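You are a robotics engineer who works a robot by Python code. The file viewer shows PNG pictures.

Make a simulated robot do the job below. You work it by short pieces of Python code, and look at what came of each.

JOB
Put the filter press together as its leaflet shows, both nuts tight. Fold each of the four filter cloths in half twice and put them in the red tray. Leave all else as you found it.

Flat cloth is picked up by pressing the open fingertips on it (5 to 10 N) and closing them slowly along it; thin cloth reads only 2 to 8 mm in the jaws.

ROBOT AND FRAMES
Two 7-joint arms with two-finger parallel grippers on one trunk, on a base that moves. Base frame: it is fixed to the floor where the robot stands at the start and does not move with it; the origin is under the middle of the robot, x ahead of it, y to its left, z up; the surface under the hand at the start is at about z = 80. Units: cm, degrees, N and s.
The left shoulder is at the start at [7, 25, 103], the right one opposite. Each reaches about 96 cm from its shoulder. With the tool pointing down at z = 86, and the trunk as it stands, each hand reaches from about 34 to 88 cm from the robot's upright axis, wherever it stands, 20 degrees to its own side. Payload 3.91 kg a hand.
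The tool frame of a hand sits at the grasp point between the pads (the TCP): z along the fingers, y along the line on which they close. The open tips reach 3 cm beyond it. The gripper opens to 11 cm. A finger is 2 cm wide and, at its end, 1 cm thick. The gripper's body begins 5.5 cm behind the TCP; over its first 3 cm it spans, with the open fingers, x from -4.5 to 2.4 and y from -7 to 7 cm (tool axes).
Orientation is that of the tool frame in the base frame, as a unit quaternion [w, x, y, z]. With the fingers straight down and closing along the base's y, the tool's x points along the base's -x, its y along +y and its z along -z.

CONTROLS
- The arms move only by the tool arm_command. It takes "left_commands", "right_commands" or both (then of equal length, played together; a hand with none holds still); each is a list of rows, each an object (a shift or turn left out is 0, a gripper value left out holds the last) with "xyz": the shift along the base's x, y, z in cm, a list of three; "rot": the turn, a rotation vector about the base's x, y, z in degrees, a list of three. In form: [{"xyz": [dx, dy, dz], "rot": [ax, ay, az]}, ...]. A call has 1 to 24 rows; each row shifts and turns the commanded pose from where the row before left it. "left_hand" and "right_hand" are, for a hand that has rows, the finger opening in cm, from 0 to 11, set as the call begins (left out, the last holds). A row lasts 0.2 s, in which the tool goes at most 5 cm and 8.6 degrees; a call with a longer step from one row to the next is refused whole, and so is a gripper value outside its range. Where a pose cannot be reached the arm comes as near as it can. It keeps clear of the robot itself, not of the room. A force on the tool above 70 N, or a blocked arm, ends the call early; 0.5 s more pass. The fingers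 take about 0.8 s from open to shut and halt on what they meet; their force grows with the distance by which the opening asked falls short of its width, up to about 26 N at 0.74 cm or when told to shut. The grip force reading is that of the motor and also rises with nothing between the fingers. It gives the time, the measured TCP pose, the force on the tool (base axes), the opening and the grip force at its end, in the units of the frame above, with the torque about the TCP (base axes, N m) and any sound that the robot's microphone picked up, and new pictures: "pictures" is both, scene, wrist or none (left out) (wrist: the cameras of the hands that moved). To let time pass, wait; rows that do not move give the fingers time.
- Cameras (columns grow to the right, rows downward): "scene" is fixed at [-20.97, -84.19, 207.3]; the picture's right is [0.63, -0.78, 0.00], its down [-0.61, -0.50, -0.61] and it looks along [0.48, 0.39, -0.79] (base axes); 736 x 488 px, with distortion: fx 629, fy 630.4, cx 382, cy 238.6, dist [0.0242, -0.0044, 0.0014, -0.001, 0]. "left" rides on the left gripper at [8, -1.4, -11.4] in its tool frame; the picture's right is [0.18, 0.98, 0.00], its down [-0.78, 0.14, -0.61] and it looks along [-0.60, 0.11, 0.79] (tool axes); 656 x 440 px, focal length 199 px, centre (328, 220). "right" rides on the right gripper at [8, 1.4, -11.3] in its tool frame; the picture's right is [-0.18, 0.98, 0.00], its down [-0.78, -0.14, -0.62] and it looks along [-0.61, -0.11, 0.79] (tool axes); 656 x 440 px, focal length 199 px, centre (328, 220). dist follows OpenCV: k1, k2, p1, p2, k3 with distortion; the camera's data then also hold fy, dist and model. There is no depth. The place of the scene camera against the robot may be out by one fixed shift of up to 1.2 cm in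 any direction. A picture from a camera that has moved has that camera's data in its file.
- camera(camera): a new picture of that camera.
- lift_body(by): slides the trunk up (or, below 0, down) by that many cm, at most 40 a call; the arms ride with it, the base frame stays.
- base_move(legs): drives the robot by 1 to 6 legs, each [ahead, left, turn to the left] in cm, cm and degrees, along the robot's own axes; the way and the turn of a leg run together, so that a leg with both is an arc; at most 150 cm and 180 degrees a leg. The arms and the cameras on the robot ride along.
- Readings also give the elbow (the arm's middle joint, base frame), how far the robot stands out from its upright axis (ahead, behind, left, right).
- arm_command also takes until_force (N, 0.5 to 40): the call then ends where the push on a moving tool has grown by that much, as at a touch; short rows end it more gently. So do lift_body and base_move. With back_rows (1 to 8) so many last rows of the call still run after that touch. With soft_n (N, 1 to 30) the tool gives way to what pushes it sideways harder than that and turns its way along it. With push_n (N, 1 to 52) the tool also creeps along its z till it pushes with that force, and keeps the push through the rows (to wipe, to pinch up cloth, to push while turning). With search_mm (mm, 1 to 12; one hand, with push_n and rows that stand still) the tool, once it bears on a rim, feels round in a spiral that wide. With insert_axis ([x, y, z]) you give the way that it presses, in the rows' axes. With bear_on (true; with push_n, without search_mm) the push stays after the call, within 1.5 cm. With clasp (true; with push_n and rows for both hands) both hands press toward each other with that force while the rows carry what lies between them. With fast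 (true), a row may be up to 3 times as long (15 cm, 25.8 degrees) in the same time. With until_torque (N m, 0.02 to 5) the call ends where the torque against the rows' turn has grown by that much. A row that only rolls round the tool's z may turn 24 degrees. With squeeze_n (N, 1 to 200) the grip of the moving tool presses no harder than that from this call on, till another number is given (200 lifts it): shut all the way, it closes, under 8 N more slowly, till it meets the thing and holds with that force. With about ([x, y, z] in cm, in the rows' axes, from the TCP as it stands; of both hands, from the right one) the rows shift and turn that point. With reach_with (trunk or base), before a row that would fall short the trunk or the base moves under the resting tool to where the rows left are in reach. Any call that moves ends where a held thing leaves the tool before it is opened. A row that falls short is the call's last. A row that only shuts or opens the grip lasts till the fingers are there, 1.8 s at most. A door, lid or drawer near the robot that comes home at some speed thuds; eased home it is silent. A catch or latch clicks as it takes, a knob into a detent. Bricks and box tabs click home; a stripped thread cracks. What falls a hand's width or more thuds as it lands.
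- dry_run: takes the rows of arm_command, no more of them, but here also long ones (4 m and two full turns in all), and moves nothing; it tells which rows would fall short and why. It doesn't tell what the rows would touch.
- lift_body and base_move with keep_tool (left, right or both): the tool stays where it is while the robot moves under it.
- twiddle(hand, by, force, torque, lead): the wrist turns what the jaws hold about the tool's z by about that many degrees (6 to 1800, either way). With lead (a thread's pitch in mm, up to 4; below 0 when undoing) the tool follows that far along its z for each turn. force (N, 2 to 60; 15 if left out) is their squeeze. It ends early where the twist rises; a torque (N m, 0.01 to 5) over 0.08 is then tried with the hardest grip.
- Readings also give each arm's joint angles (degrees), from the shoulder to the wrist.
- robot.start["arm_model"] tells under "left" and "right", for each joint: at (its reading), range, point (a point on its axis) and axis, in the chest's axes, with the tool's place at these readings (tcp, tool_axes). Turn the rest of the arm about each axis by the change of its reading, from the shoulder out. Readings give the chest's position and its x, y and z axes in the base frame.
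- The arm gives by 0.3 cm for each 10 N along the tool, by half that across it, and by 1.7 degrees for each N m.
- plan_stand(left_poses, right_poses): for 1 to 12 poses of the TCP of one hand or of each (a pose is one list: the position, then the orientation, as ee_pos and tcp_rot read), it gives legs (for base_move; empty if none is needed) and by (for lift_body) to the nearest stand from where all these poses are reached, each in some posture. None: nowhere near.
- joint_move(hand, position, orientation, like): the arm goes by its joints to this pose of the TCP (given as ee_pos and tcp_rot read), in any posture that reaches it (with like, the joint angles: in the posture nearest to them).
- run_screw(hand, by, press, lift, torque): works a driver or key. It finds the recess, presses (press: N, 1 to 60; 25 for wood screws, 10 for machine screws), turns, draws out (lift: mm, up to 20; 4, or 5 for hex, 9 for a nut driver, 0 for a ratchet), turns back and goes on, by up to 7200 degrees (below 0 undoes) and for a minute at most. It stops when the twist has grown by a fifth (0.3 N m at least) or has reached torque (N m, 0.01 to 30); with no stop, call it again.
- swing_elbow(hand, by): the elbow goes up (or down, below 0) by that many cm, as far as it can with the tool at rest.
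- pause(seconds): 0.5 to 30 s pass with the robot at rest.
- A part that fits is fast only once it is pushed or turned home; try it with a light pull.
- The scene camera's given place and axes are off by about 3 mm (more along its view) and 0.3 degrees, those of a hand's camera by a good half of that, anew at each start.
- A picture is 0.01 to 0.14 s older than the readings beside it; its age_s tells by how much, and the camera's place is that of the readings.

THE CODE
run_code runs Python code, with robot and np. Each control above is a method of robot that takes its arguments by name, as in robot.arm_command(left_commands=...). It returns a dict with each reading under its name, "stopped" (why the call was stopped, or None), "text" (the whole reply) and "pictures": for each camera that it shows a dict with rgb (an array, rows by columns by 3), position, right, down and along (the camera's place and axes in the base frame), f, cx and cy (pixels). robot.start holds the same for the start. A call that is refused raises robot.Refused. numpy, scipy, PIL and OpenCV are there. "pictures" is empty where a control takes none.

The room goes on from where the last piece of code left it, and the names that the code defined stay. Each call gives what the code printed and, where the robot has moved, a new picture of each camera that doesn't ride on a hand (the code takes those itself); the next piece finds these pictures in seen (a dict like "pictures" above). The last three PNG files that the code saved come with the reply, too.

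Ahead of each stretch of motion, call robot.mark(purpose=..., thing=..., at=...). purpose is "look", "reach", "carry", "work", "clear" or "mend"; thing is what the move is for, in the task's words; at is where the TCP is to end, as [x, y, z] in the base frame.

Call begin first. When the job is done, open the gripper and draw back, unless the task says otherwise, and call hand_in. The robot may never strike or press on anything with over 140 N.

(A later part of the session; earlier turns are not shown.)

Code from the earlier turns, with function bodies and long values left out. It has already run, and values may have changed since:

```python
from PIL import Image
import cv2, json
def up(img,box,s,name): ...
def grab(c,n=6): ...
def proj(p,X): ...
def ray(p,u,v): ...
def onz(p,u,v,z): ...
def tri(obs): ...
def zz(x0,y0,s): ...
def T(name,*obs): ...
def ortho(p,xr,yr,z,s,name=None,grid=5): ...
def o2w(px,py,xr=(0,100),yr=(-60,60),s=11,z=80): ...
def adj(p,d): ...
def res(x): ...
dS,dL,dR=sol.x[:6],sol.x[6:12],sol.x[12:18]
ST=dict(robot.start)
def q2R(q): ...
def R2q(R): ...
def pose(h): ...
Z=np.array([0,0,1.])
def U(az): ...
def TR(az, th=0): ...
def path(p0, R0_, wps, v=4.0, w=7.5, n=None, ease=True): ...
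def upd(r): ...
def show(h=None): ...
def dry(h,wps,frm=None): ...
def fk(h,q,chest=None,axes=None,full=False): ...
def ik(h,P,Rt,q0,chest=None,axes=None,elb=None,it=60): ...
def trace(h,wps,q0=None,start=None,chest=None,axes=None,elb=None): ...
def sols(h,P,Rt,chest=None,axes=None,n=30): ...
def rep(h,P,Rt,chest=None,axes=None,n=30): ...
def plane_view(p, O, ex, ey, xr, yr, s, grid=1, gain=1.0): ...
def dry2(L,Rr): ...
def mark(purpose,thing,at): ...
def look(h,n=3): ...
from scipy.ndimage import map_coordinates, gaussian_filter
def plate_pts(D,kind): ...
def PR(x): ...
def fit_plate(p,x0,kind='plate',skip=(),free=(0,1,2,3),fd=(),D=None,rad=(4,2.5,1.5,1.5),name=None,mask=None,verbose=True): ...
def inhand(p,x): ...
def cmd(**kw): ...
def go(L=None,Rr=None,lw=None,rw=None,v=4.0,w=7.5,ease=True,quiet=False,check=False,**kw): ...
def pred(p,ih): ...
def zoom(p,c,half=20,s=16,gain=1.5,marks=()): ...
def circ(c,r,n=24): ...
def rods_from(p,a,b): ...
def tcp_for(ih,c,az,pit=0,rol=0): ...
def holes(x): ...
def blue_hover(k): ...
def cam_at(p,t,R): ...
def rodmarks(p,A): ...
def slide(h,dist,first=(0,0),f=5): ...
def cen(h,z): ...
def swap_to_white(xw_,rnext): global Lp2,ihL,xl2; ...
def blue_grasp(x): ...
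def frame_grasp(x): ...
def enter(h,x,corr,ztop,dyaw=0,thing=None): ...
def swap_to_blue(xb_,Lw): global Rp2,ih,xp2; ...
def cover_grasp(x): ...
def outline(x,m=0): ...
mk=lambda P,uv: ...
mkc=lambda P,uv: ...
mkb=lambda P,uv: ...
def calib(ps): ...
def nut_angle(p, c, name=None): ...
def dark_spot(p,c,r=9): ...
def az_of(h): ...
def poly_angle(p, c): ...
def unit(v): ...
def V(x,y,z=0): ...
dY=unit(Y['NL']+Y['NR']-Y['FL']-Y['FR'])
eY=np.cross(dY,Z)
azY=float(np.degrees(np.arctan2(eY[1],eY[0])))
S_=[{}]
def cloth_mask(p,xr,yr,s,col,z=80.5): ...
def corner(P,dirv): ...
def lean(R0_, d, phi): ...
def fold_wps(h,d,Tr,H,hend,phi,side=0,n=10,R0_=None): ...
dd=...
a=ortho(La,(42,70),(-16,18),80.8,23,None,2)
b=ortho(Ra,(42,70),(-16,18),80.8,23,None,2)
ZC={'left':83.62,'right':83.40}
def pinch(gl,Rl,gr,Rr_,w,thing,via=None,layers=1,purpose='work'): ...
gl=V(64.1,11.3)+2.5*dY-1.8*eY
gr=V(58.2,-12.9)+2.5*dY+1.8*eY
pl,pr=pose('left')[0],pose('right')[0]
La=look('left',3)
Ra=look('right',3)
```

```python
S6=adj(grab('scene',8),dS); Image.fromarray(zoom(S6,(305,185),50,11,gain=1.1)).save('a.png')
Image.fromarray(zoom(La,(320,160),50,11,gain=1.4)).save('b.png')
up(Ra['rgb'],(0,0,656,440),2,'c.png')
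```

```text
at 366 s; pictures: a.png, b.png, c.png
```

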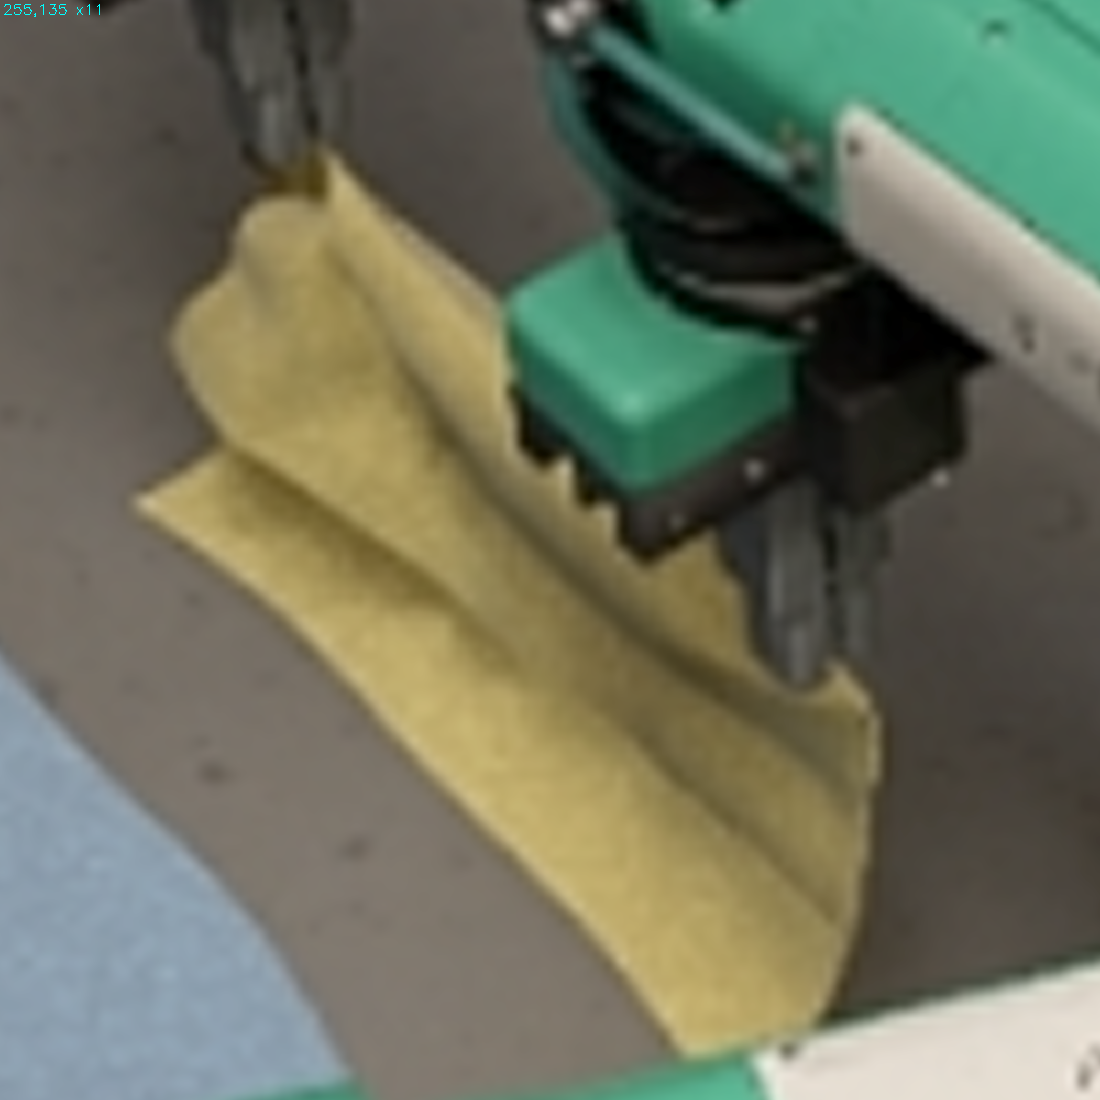

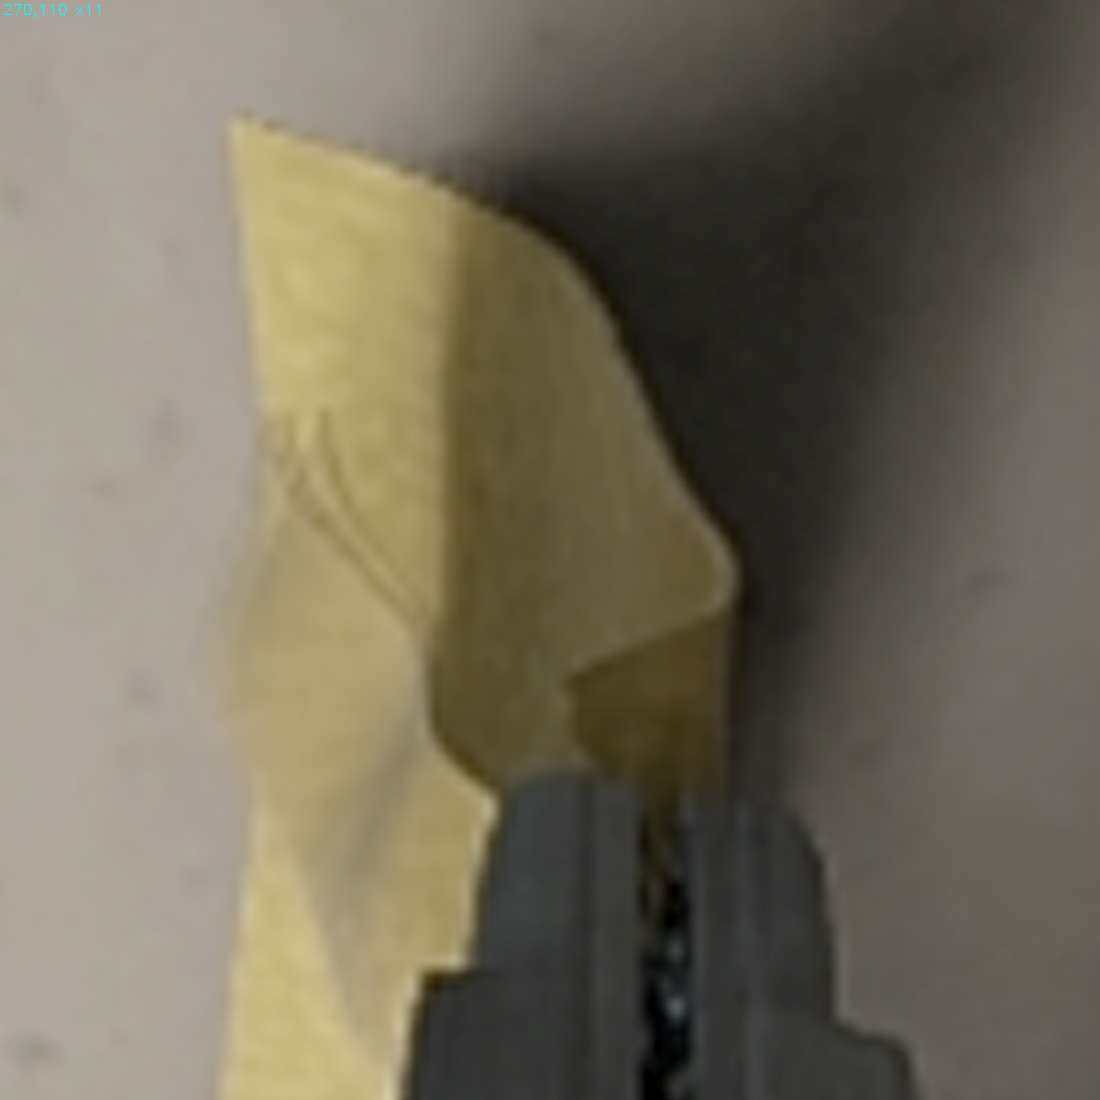

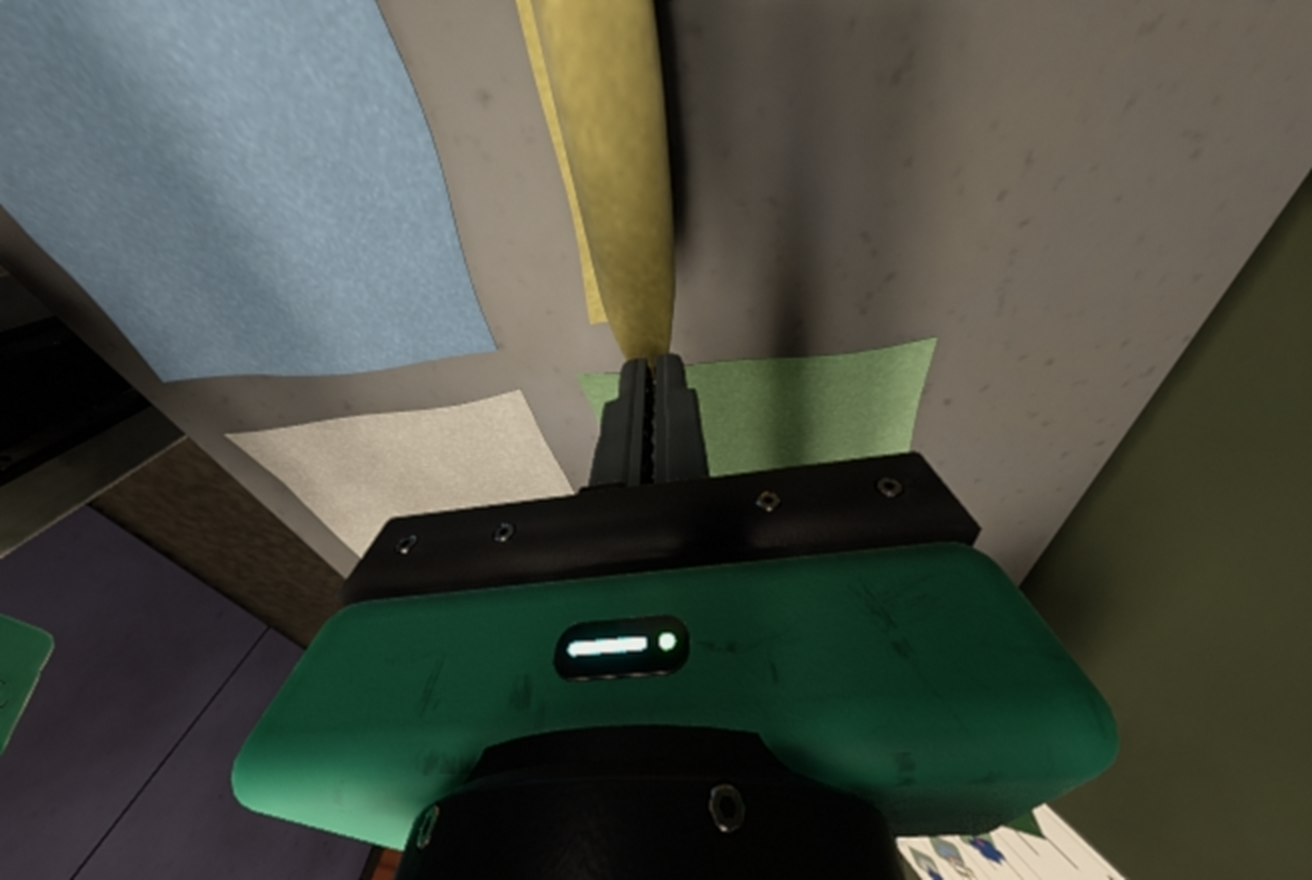

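```python
PL=cloth_mask(La,(42,70),(-16,18),15,'yellow'); print('NL',corner(PL,dY+eY*1.5))
pl,pr=pose('left')[0],pose('right')[0]
tl=pl+8.7*dY*-1; tl[2]=ZC['left']+0.8; tr=pr-8.7*dY; tr[2]=ZC['right']+0.8
mark('mend','yellow filter cloth',tl)
go(L=[((pl+tl)/2-0.5*dY,None),(tl,None)],Rr=[((pr+tr)/2-0.5*dY,None),(tr,None)],v=1.8,check=True,quiet=True)
dd=[{'xyz':[0,0,0.2]},{'xyz':[0,0,1.0]},{'xyz':[float(a) for a in 1.6*Z+0.8*dY]},{'xyz':[float(a) for a in 0.8*Z+1.2*dY]}]
cmd(left_commands=dd,right_commands=dd,left_hand=3,right_hand=3,squeeze_n=200); show()
La=look('left',3);Ra=look('right',3)
a=ortho(La,(42,72),(-16,18),80.8,23,None,2); b=ortho(Ra,(42,72),(-16,18),80.8,23,None,2)
Image.fromarray(np.hstack([a,b])).save('a.png'); up(La['rgb'],(100,60,450,270),4,'b.png')
```

```text
NL [52.167 13.767  0.   ]
left pos [62.94, 9.6, 88.03] F [0.1, -0.1, 0.2] M [0.0, 0.03, 0.01] w 2.98 0.1 j [100.8, 25.5, -116.1, 96.8, 97.4, -67.7, -33.6] elb [47.5, 40.62, 120.99]
right pos [57.76, -10.99, 87.74] F [-0.4, 0.3, 0.1] M [-0.04, -0.06, 0.0] w 3.01 0.0 j [83.1, 34.3, -93.6, 107.4, -97.9, 84.0, -5.2] elb [44.99, -45.9, 110.8]
t 370.0 stopped None chest [4.6, -0.02, 115.01]
at 370 s; pictures: scene, a.png, b.png
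```

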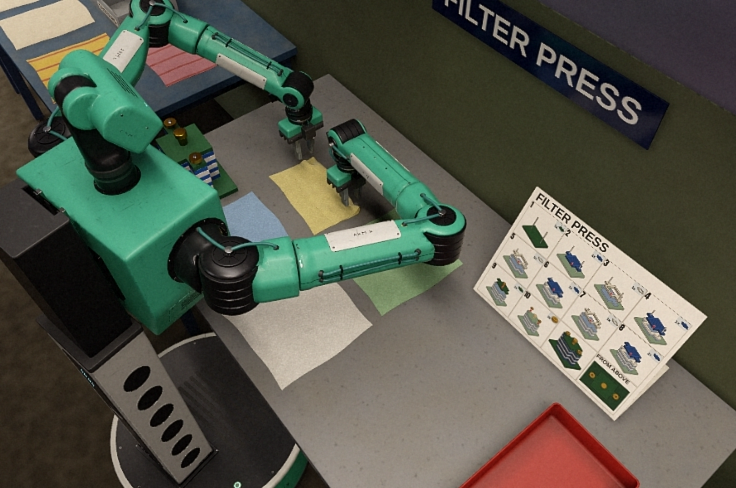

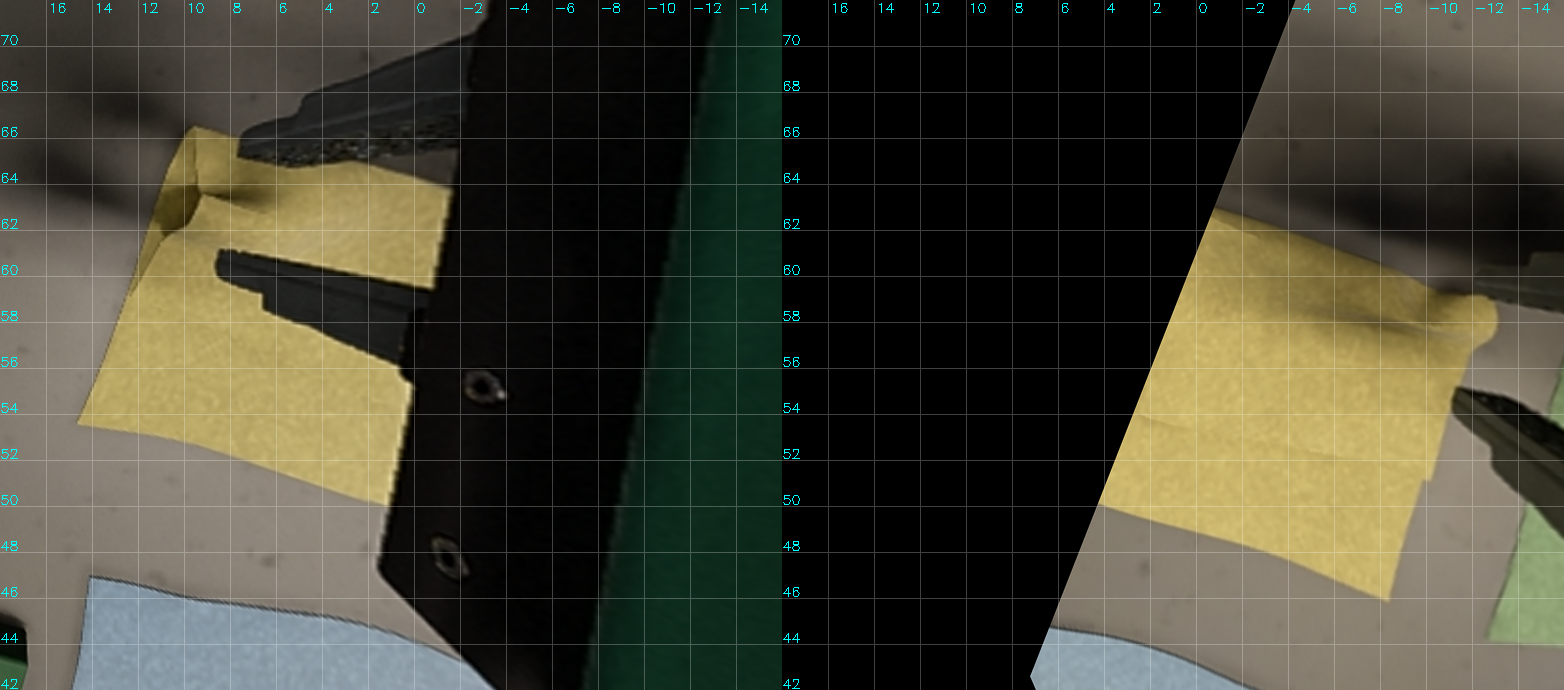

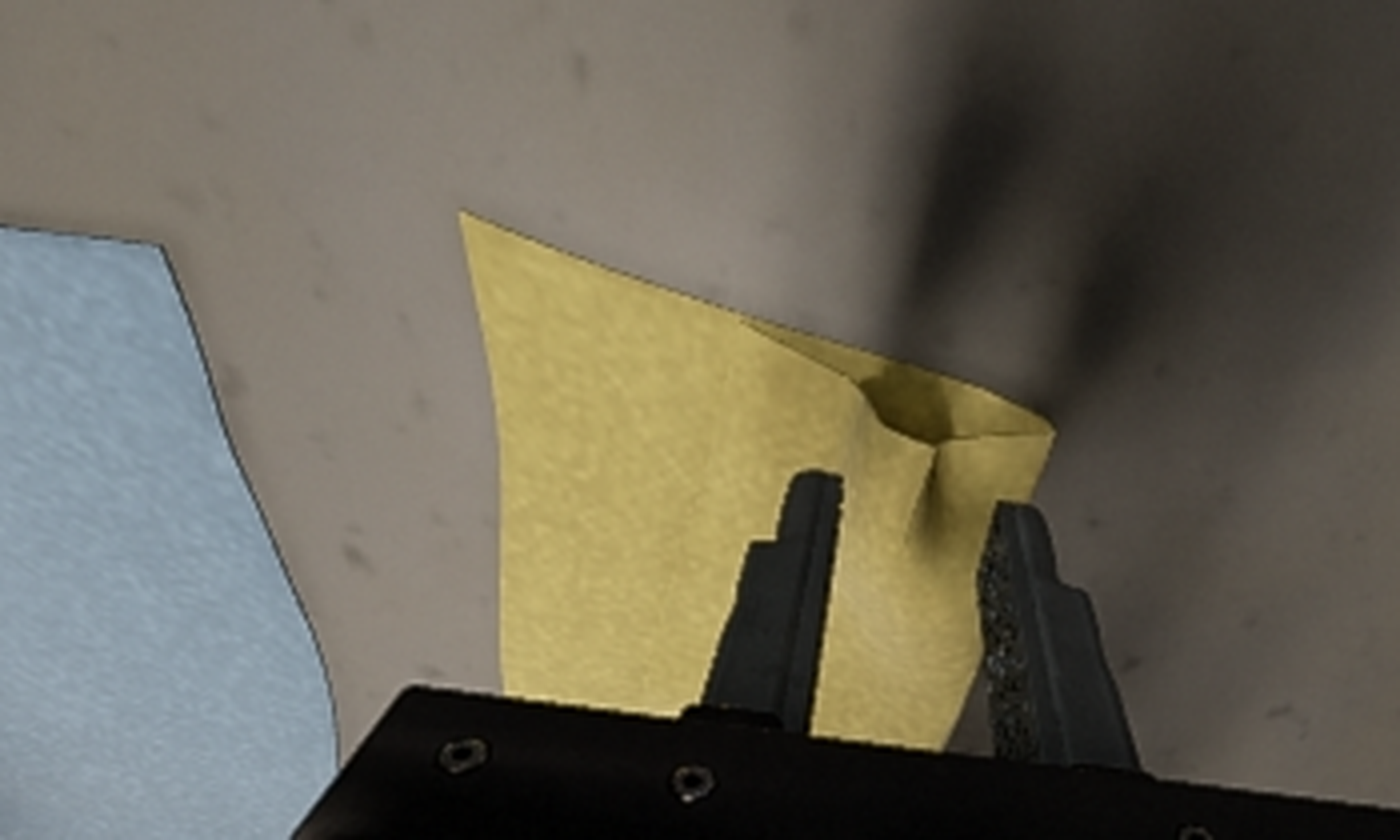

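```python
def enh(im,sig=12,k=5):
    g=im.astype(float).mean(2); lp=gaussian_filter(g,sig); h=gaussian_filter(g,1.0)/np.maximum(lp,5)
    return np.clip(im*0.5+ (60+ (h[...,None]-1)*128*k*2),0,255).astype(np.uint8)
La=look('left',12);Ra=look('right',12); S6=adj(grab('scene',16),dS)
def big(p,box,s):
    x0,y0,x1,y1=box; return cv2.resize(p['rgb'][y0:y1,x0:x1],None,fx=s,fy=s,interpolation=cv2.INTER_CUBIC)
Image.fromarray(enh(big(La,(200,100,380,260),7),25,3)).save('a.png')
Image.fromarray(enh(big(Ra,(40,0,380,230),4),20,3)).save('b.png')
Image.fromarray(enh(big(S6,(262,148,368,238),12),25,3)).save('c.png')
```

```text
at 370 s; pictures: a.png, b.png, c.png
```

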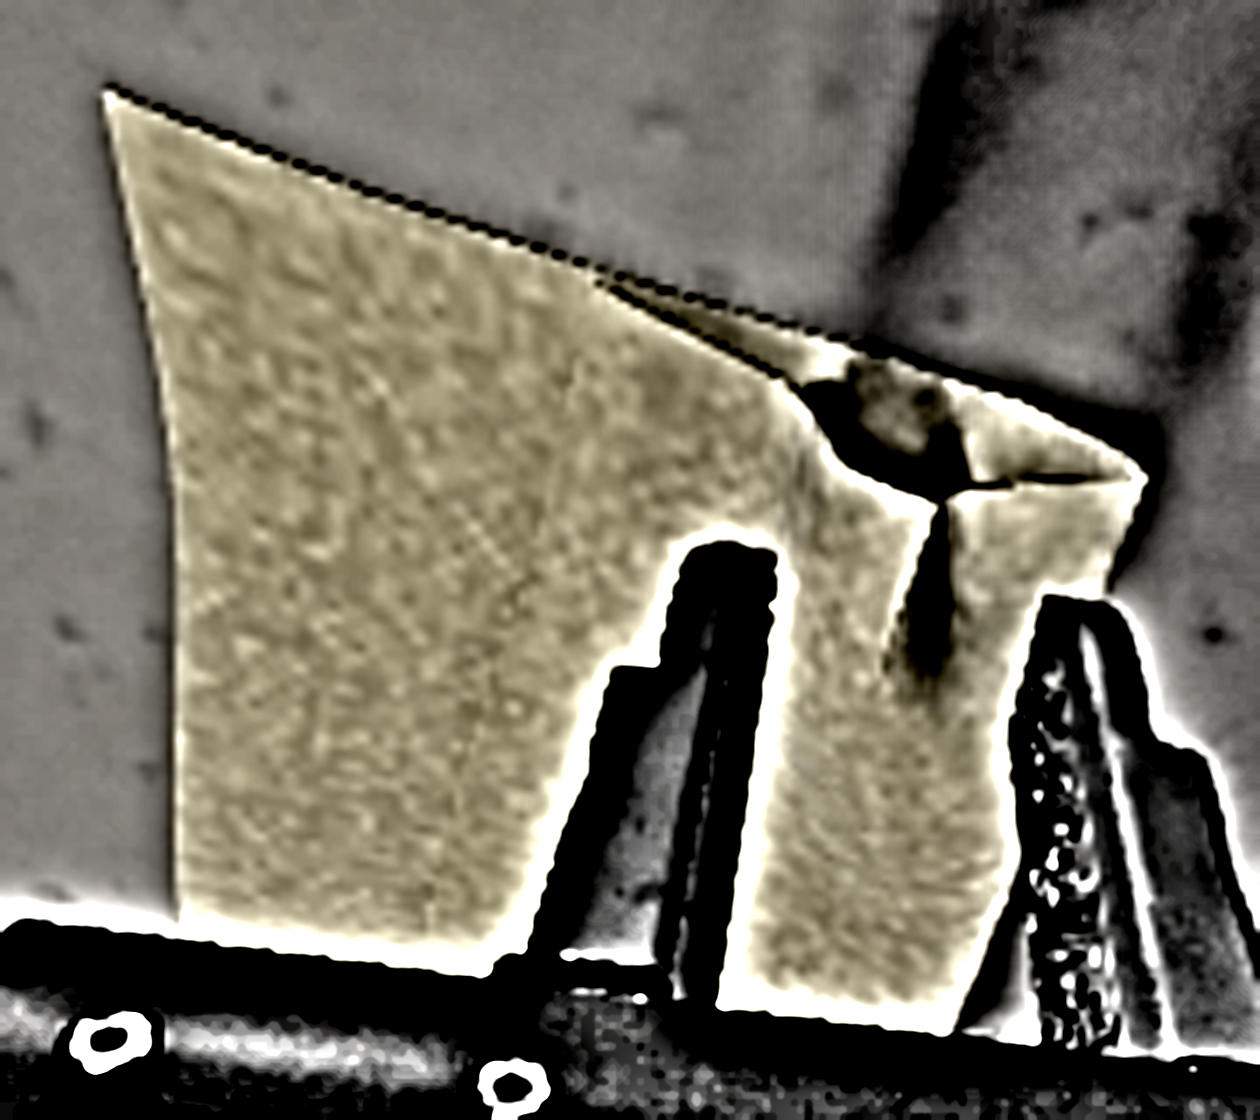

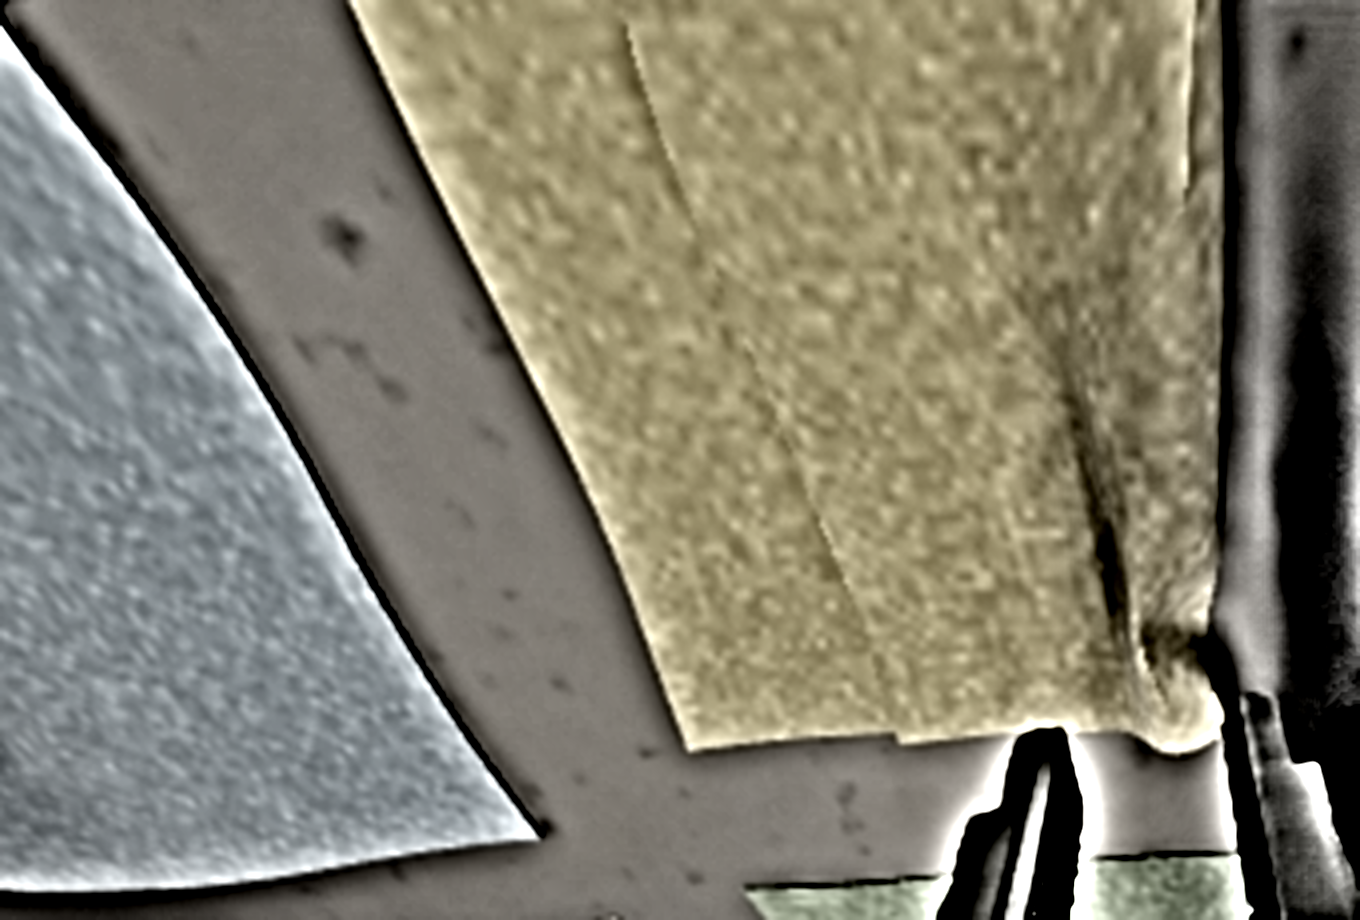

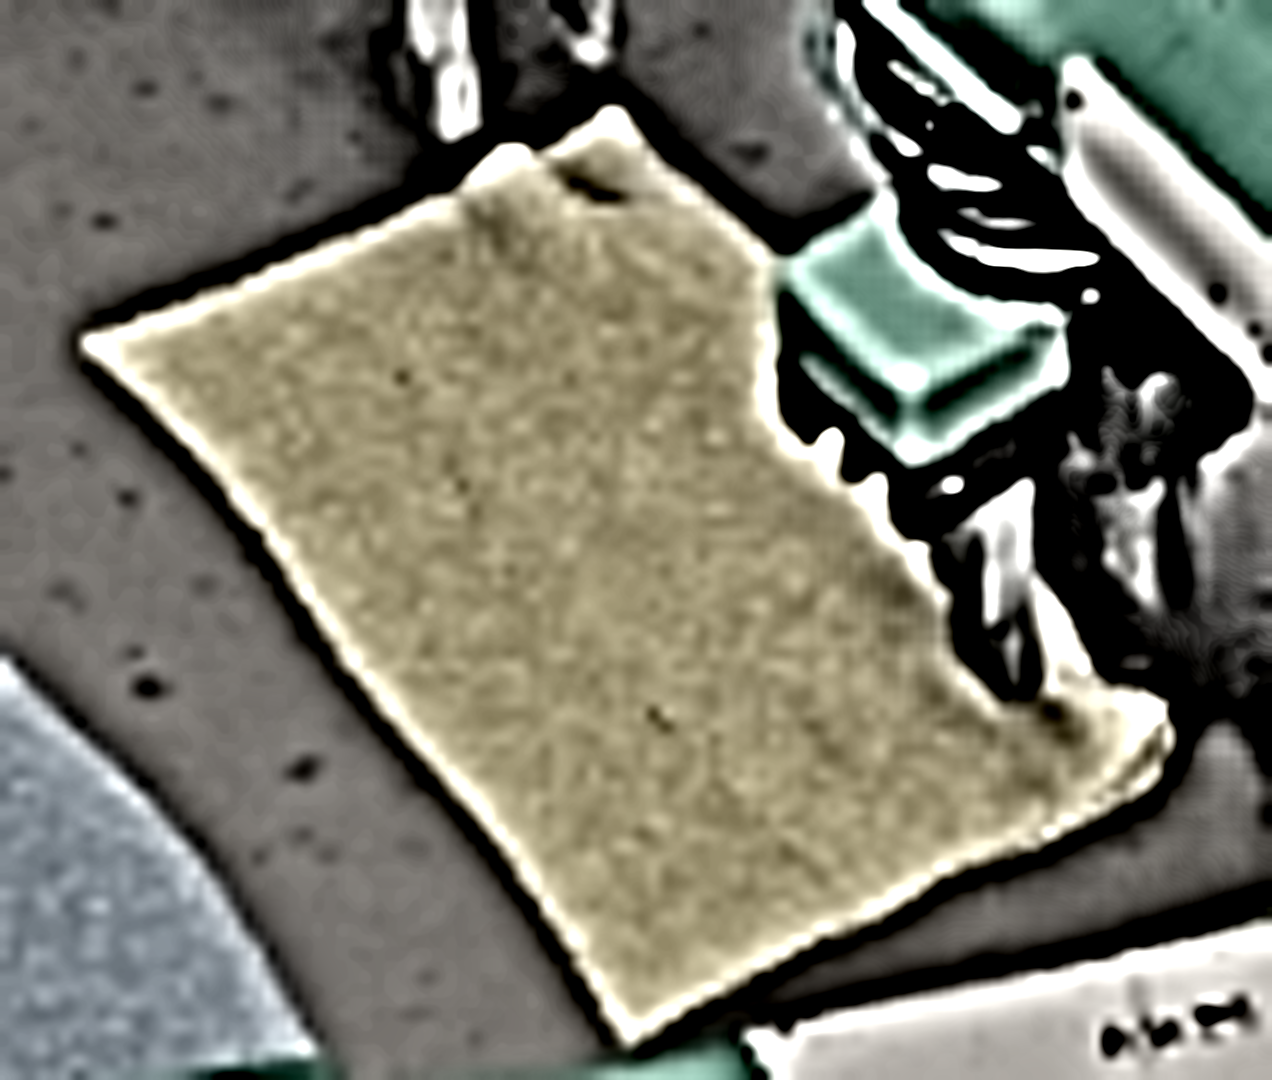

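```python
d2=unit([-5.5,2.08,0]); e2=np.cross(d2,Z)
gl=V(59.2,12.3)-2.3*d2-2.5*e2; gr=V(51.1,-10.25)-2.3*d2+2.5*e2; gl[2]=ZC['left']+0.35; gr[2]=ZC['right']+0.35
mark('mend','yellow filter cloth',gl+5.7*d2)
go(L=[(gl+2*Z,None),(gl,None)],Rr=[(gr+2*Z,None),(gr,None)],lw=0.4,rw=0.4,v=2.5,quiet=True)
cmd(left_commands=S_*3,right_commands=S_*3,push_n=3); show()
rl=[{'xyz':[float(a) for a in d2*5.7/9]}]*9; rr=[{'xyz':[float(a) for a in d2*5.4/9]}]*9
cmd(left_commands=rl,right_commands=rr,push_n=3); show()
La=look('left',6);Ra=look('right',6)
a=ortho(La,(42,72),(-16,18),80.7,23,None,2); b=ortho(Ra,(42,72),(-16,18),80.7,23,None,2)
Image.fromarray(np.hstack([a,b])).save('a.png'); up(La['rgb'],(150,60,500,270),4,'b.png'); Image.fromarray(enh(big(Ra,(140,0,540,250),3),20,2)).save('c.png')
```

```text
left pos [60.52, 9.14, 83.64] F [0.1, 0.1, 1.0] M [0.02, 0.01, 0.0] w 0.35 0.1 j [97.6, 24.8, -118.6, 99.4, 92.8, -63.9, -29.0] elb [47.99, 40.2, 119.12]
right pos [54.16, -8.72, 83.51] F [-0.4, 0.0, 1.4] M [-0.04, -0.04, 0.0] w 0.42 0.1 j [79.0, 32.0, -96.1, 110.5, -103.2, 81.7, 1.1] elb [45.39, -44.48, 108.2]
t 372.1 stopped None chest [4.6, -0.0, 115.06]
left pos [55.11, 11.21, 83.52] F [0.9, -0.2, 3.1] M [-0.02, 0.01, 0.01] w 0.35 0.0 j [98.6, 29.6, -120.0, 110.3, 87.9, -63.3, -22.0] elb [46.49, 43.2, 119.4]
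right pos [49.08, -6.83, 83.45] F [0.7, 0.0, 4.5] M [-0.06, -0.02, 0.01] w 0.42 0.1 j [77.8, 30.5, -96.7, 117.4, -105.7, 83.2, 9.6] elb [45.7, -43.6, 107.42]
t 374.3 stopped None chest [4.54, 0.02, 115.07]
at 374 s; pictures: scene, a.png, b.png, c.png
```

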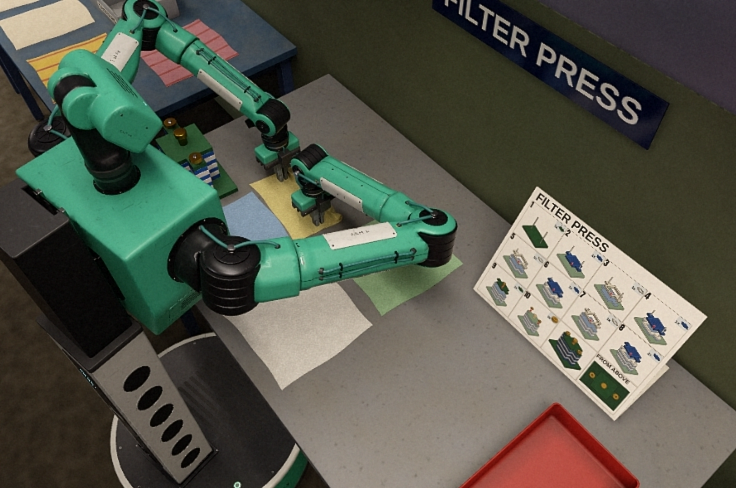

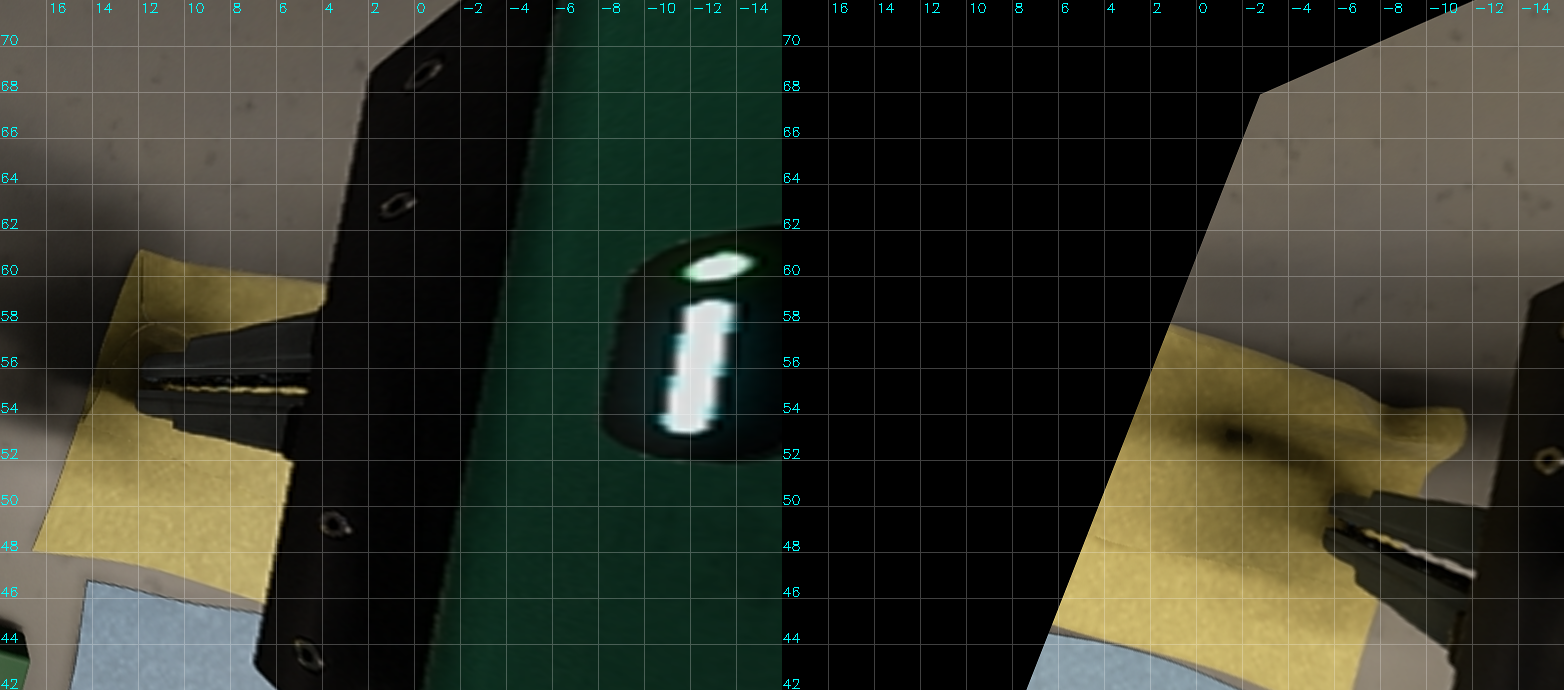

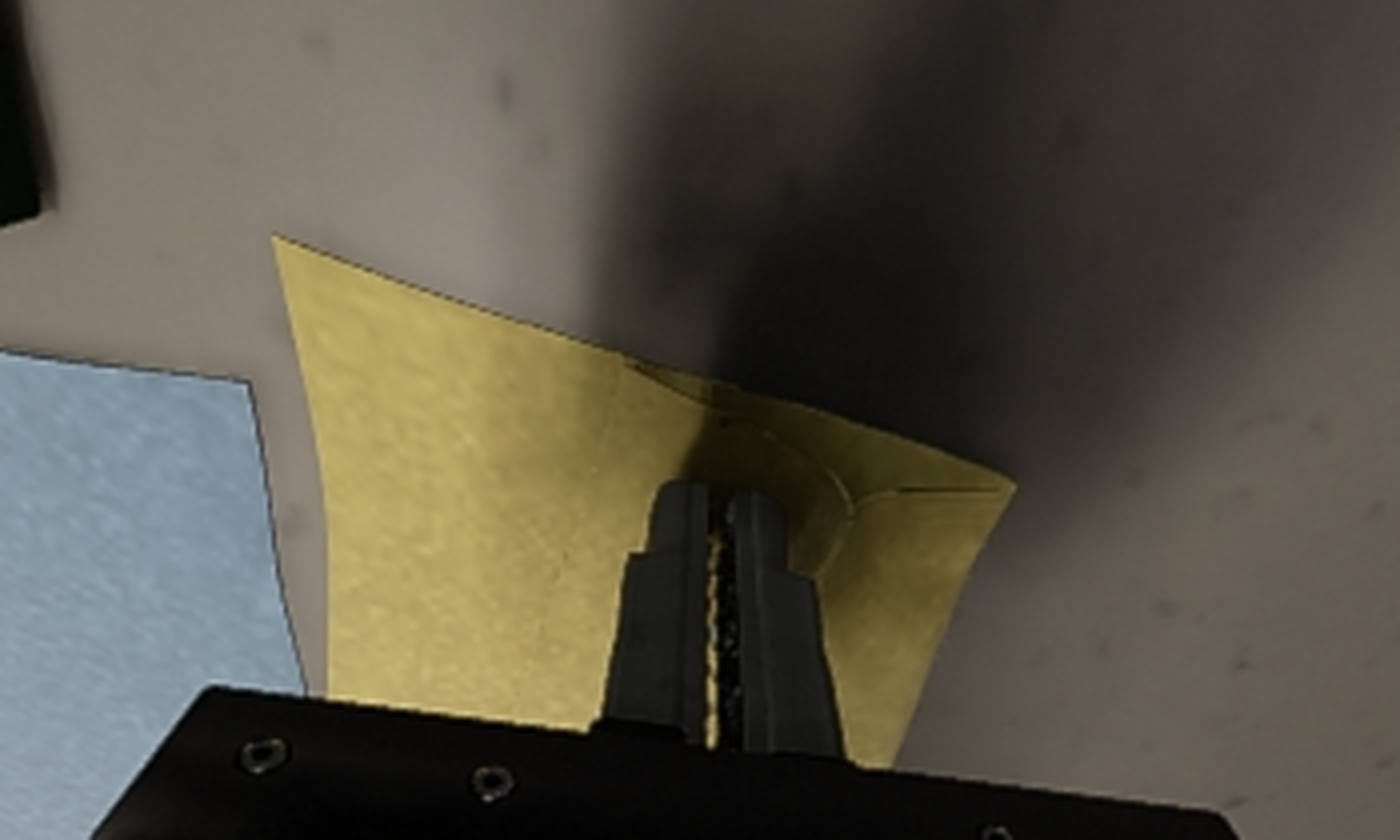

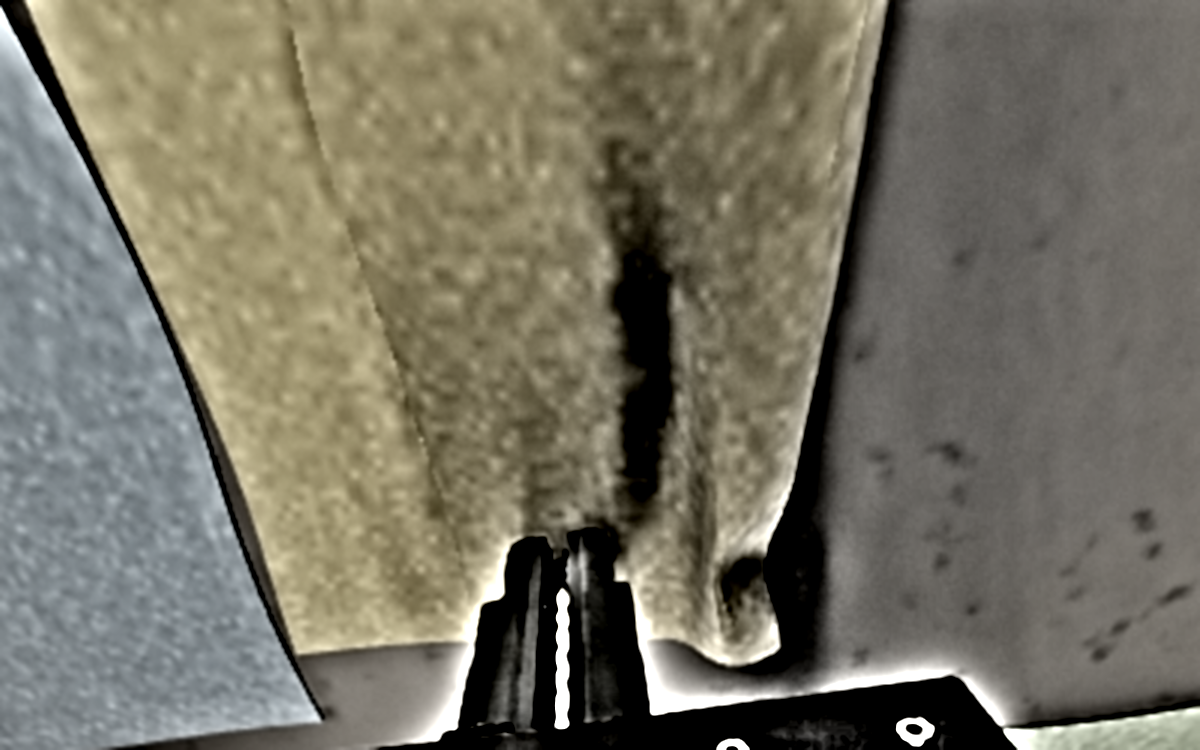

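```python
import inspect
p=adj(grab('scene',4),dS)
from PIL import Image
Image.fromarray(p['rgb'].astype(np.uint8)).resize((1472,976),Image.LANCZOS).save('scene_big.png')
show('left');show('right')
```

```text
left pos [55.11, 11.21, 83.52] F [0.9, -0.2, 3.1] M [-0.02, 0.01, 0.01] w 0.35 0.0 j [98.6, 29.6, -120.0, 110.3, 87.9, -63.3, -22.0] elb [46.49, 43.2, 119.4]
t 374.3 stopped None chest [4.54, 0.02, 115.07]
right pos [49.08, -6.83, 83.45] F [0.7, 0.0, 4.5] M [-0.06, -0.02, 0.01] w 0.42 0.1 j [77.8, 30.5, -96.7, 117.4, -105.7, 83.2, 9.6] elb [45.7, -43.6, 107.42]
t 374.3 stopped None chest [4.54, 0.02, 115.07]
at 374 s; pictures: scene_big.png
```

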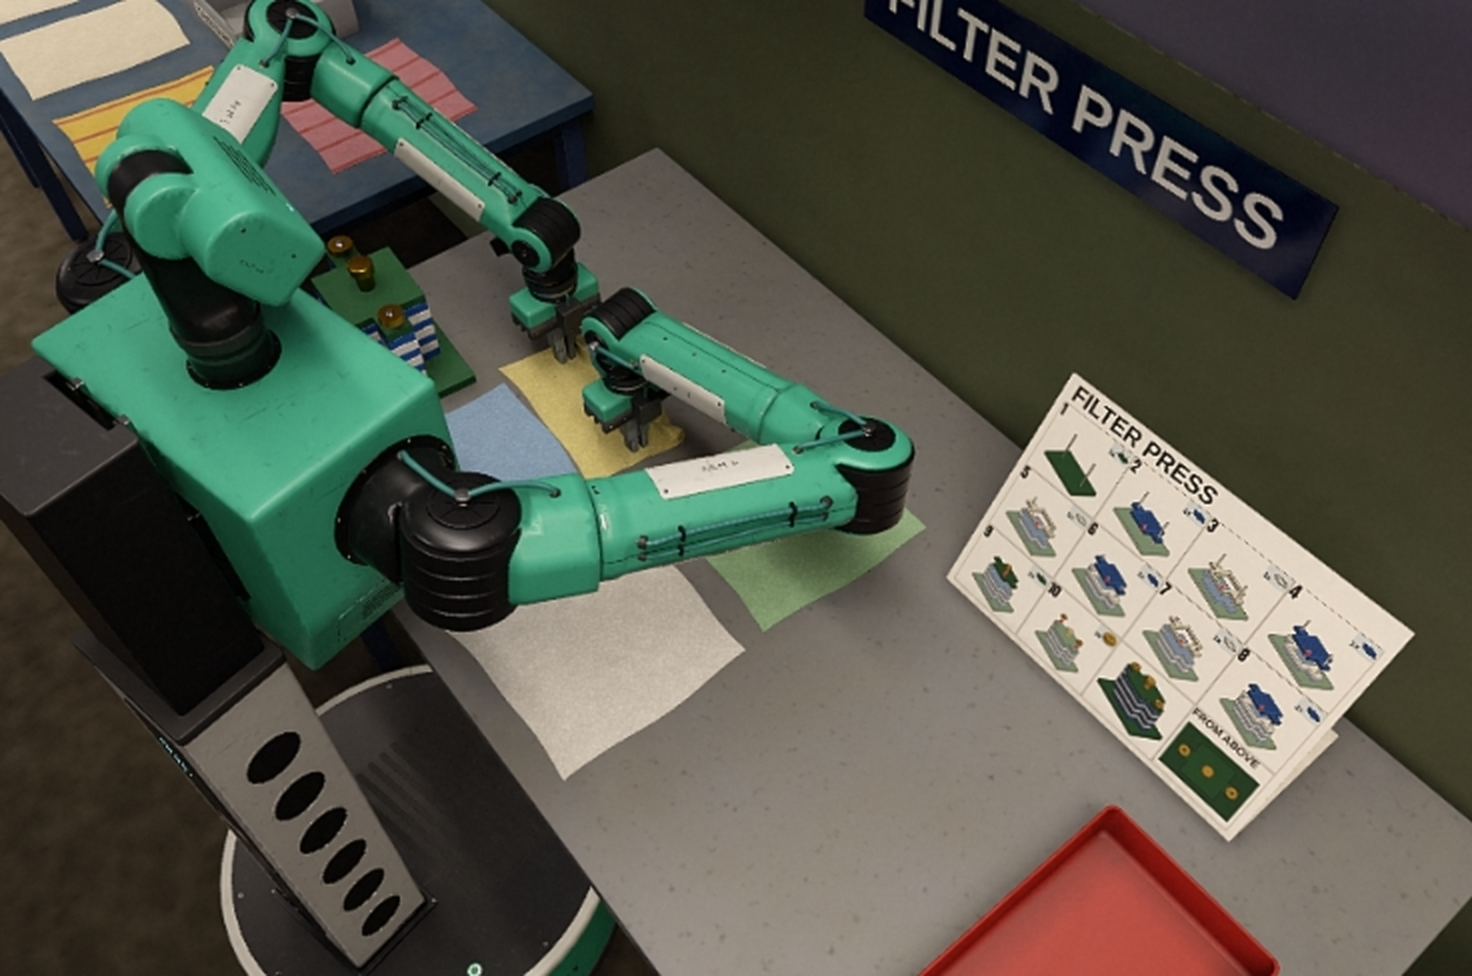

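```python
pl=look('left',4); pr=look('right',4)
Image.fromarray(pl['rgb']).resize((1312,880),Image.LANCZOS).save('l.png')
Image.fromarray(pr['rgb']).resize((1312,880),Image.LANCZOS).save('r.png')
a=ortho(pl,(35,75),(-20,25),80.6,18,None,5); b=ortho(pr,(35,75),(-20,25),80.6,18,None,5)
Image.fromarray(np.hstack([a,b])).save('o.png')
```

```text
at 374 s; pictures: l.png, r.png, o.png
```

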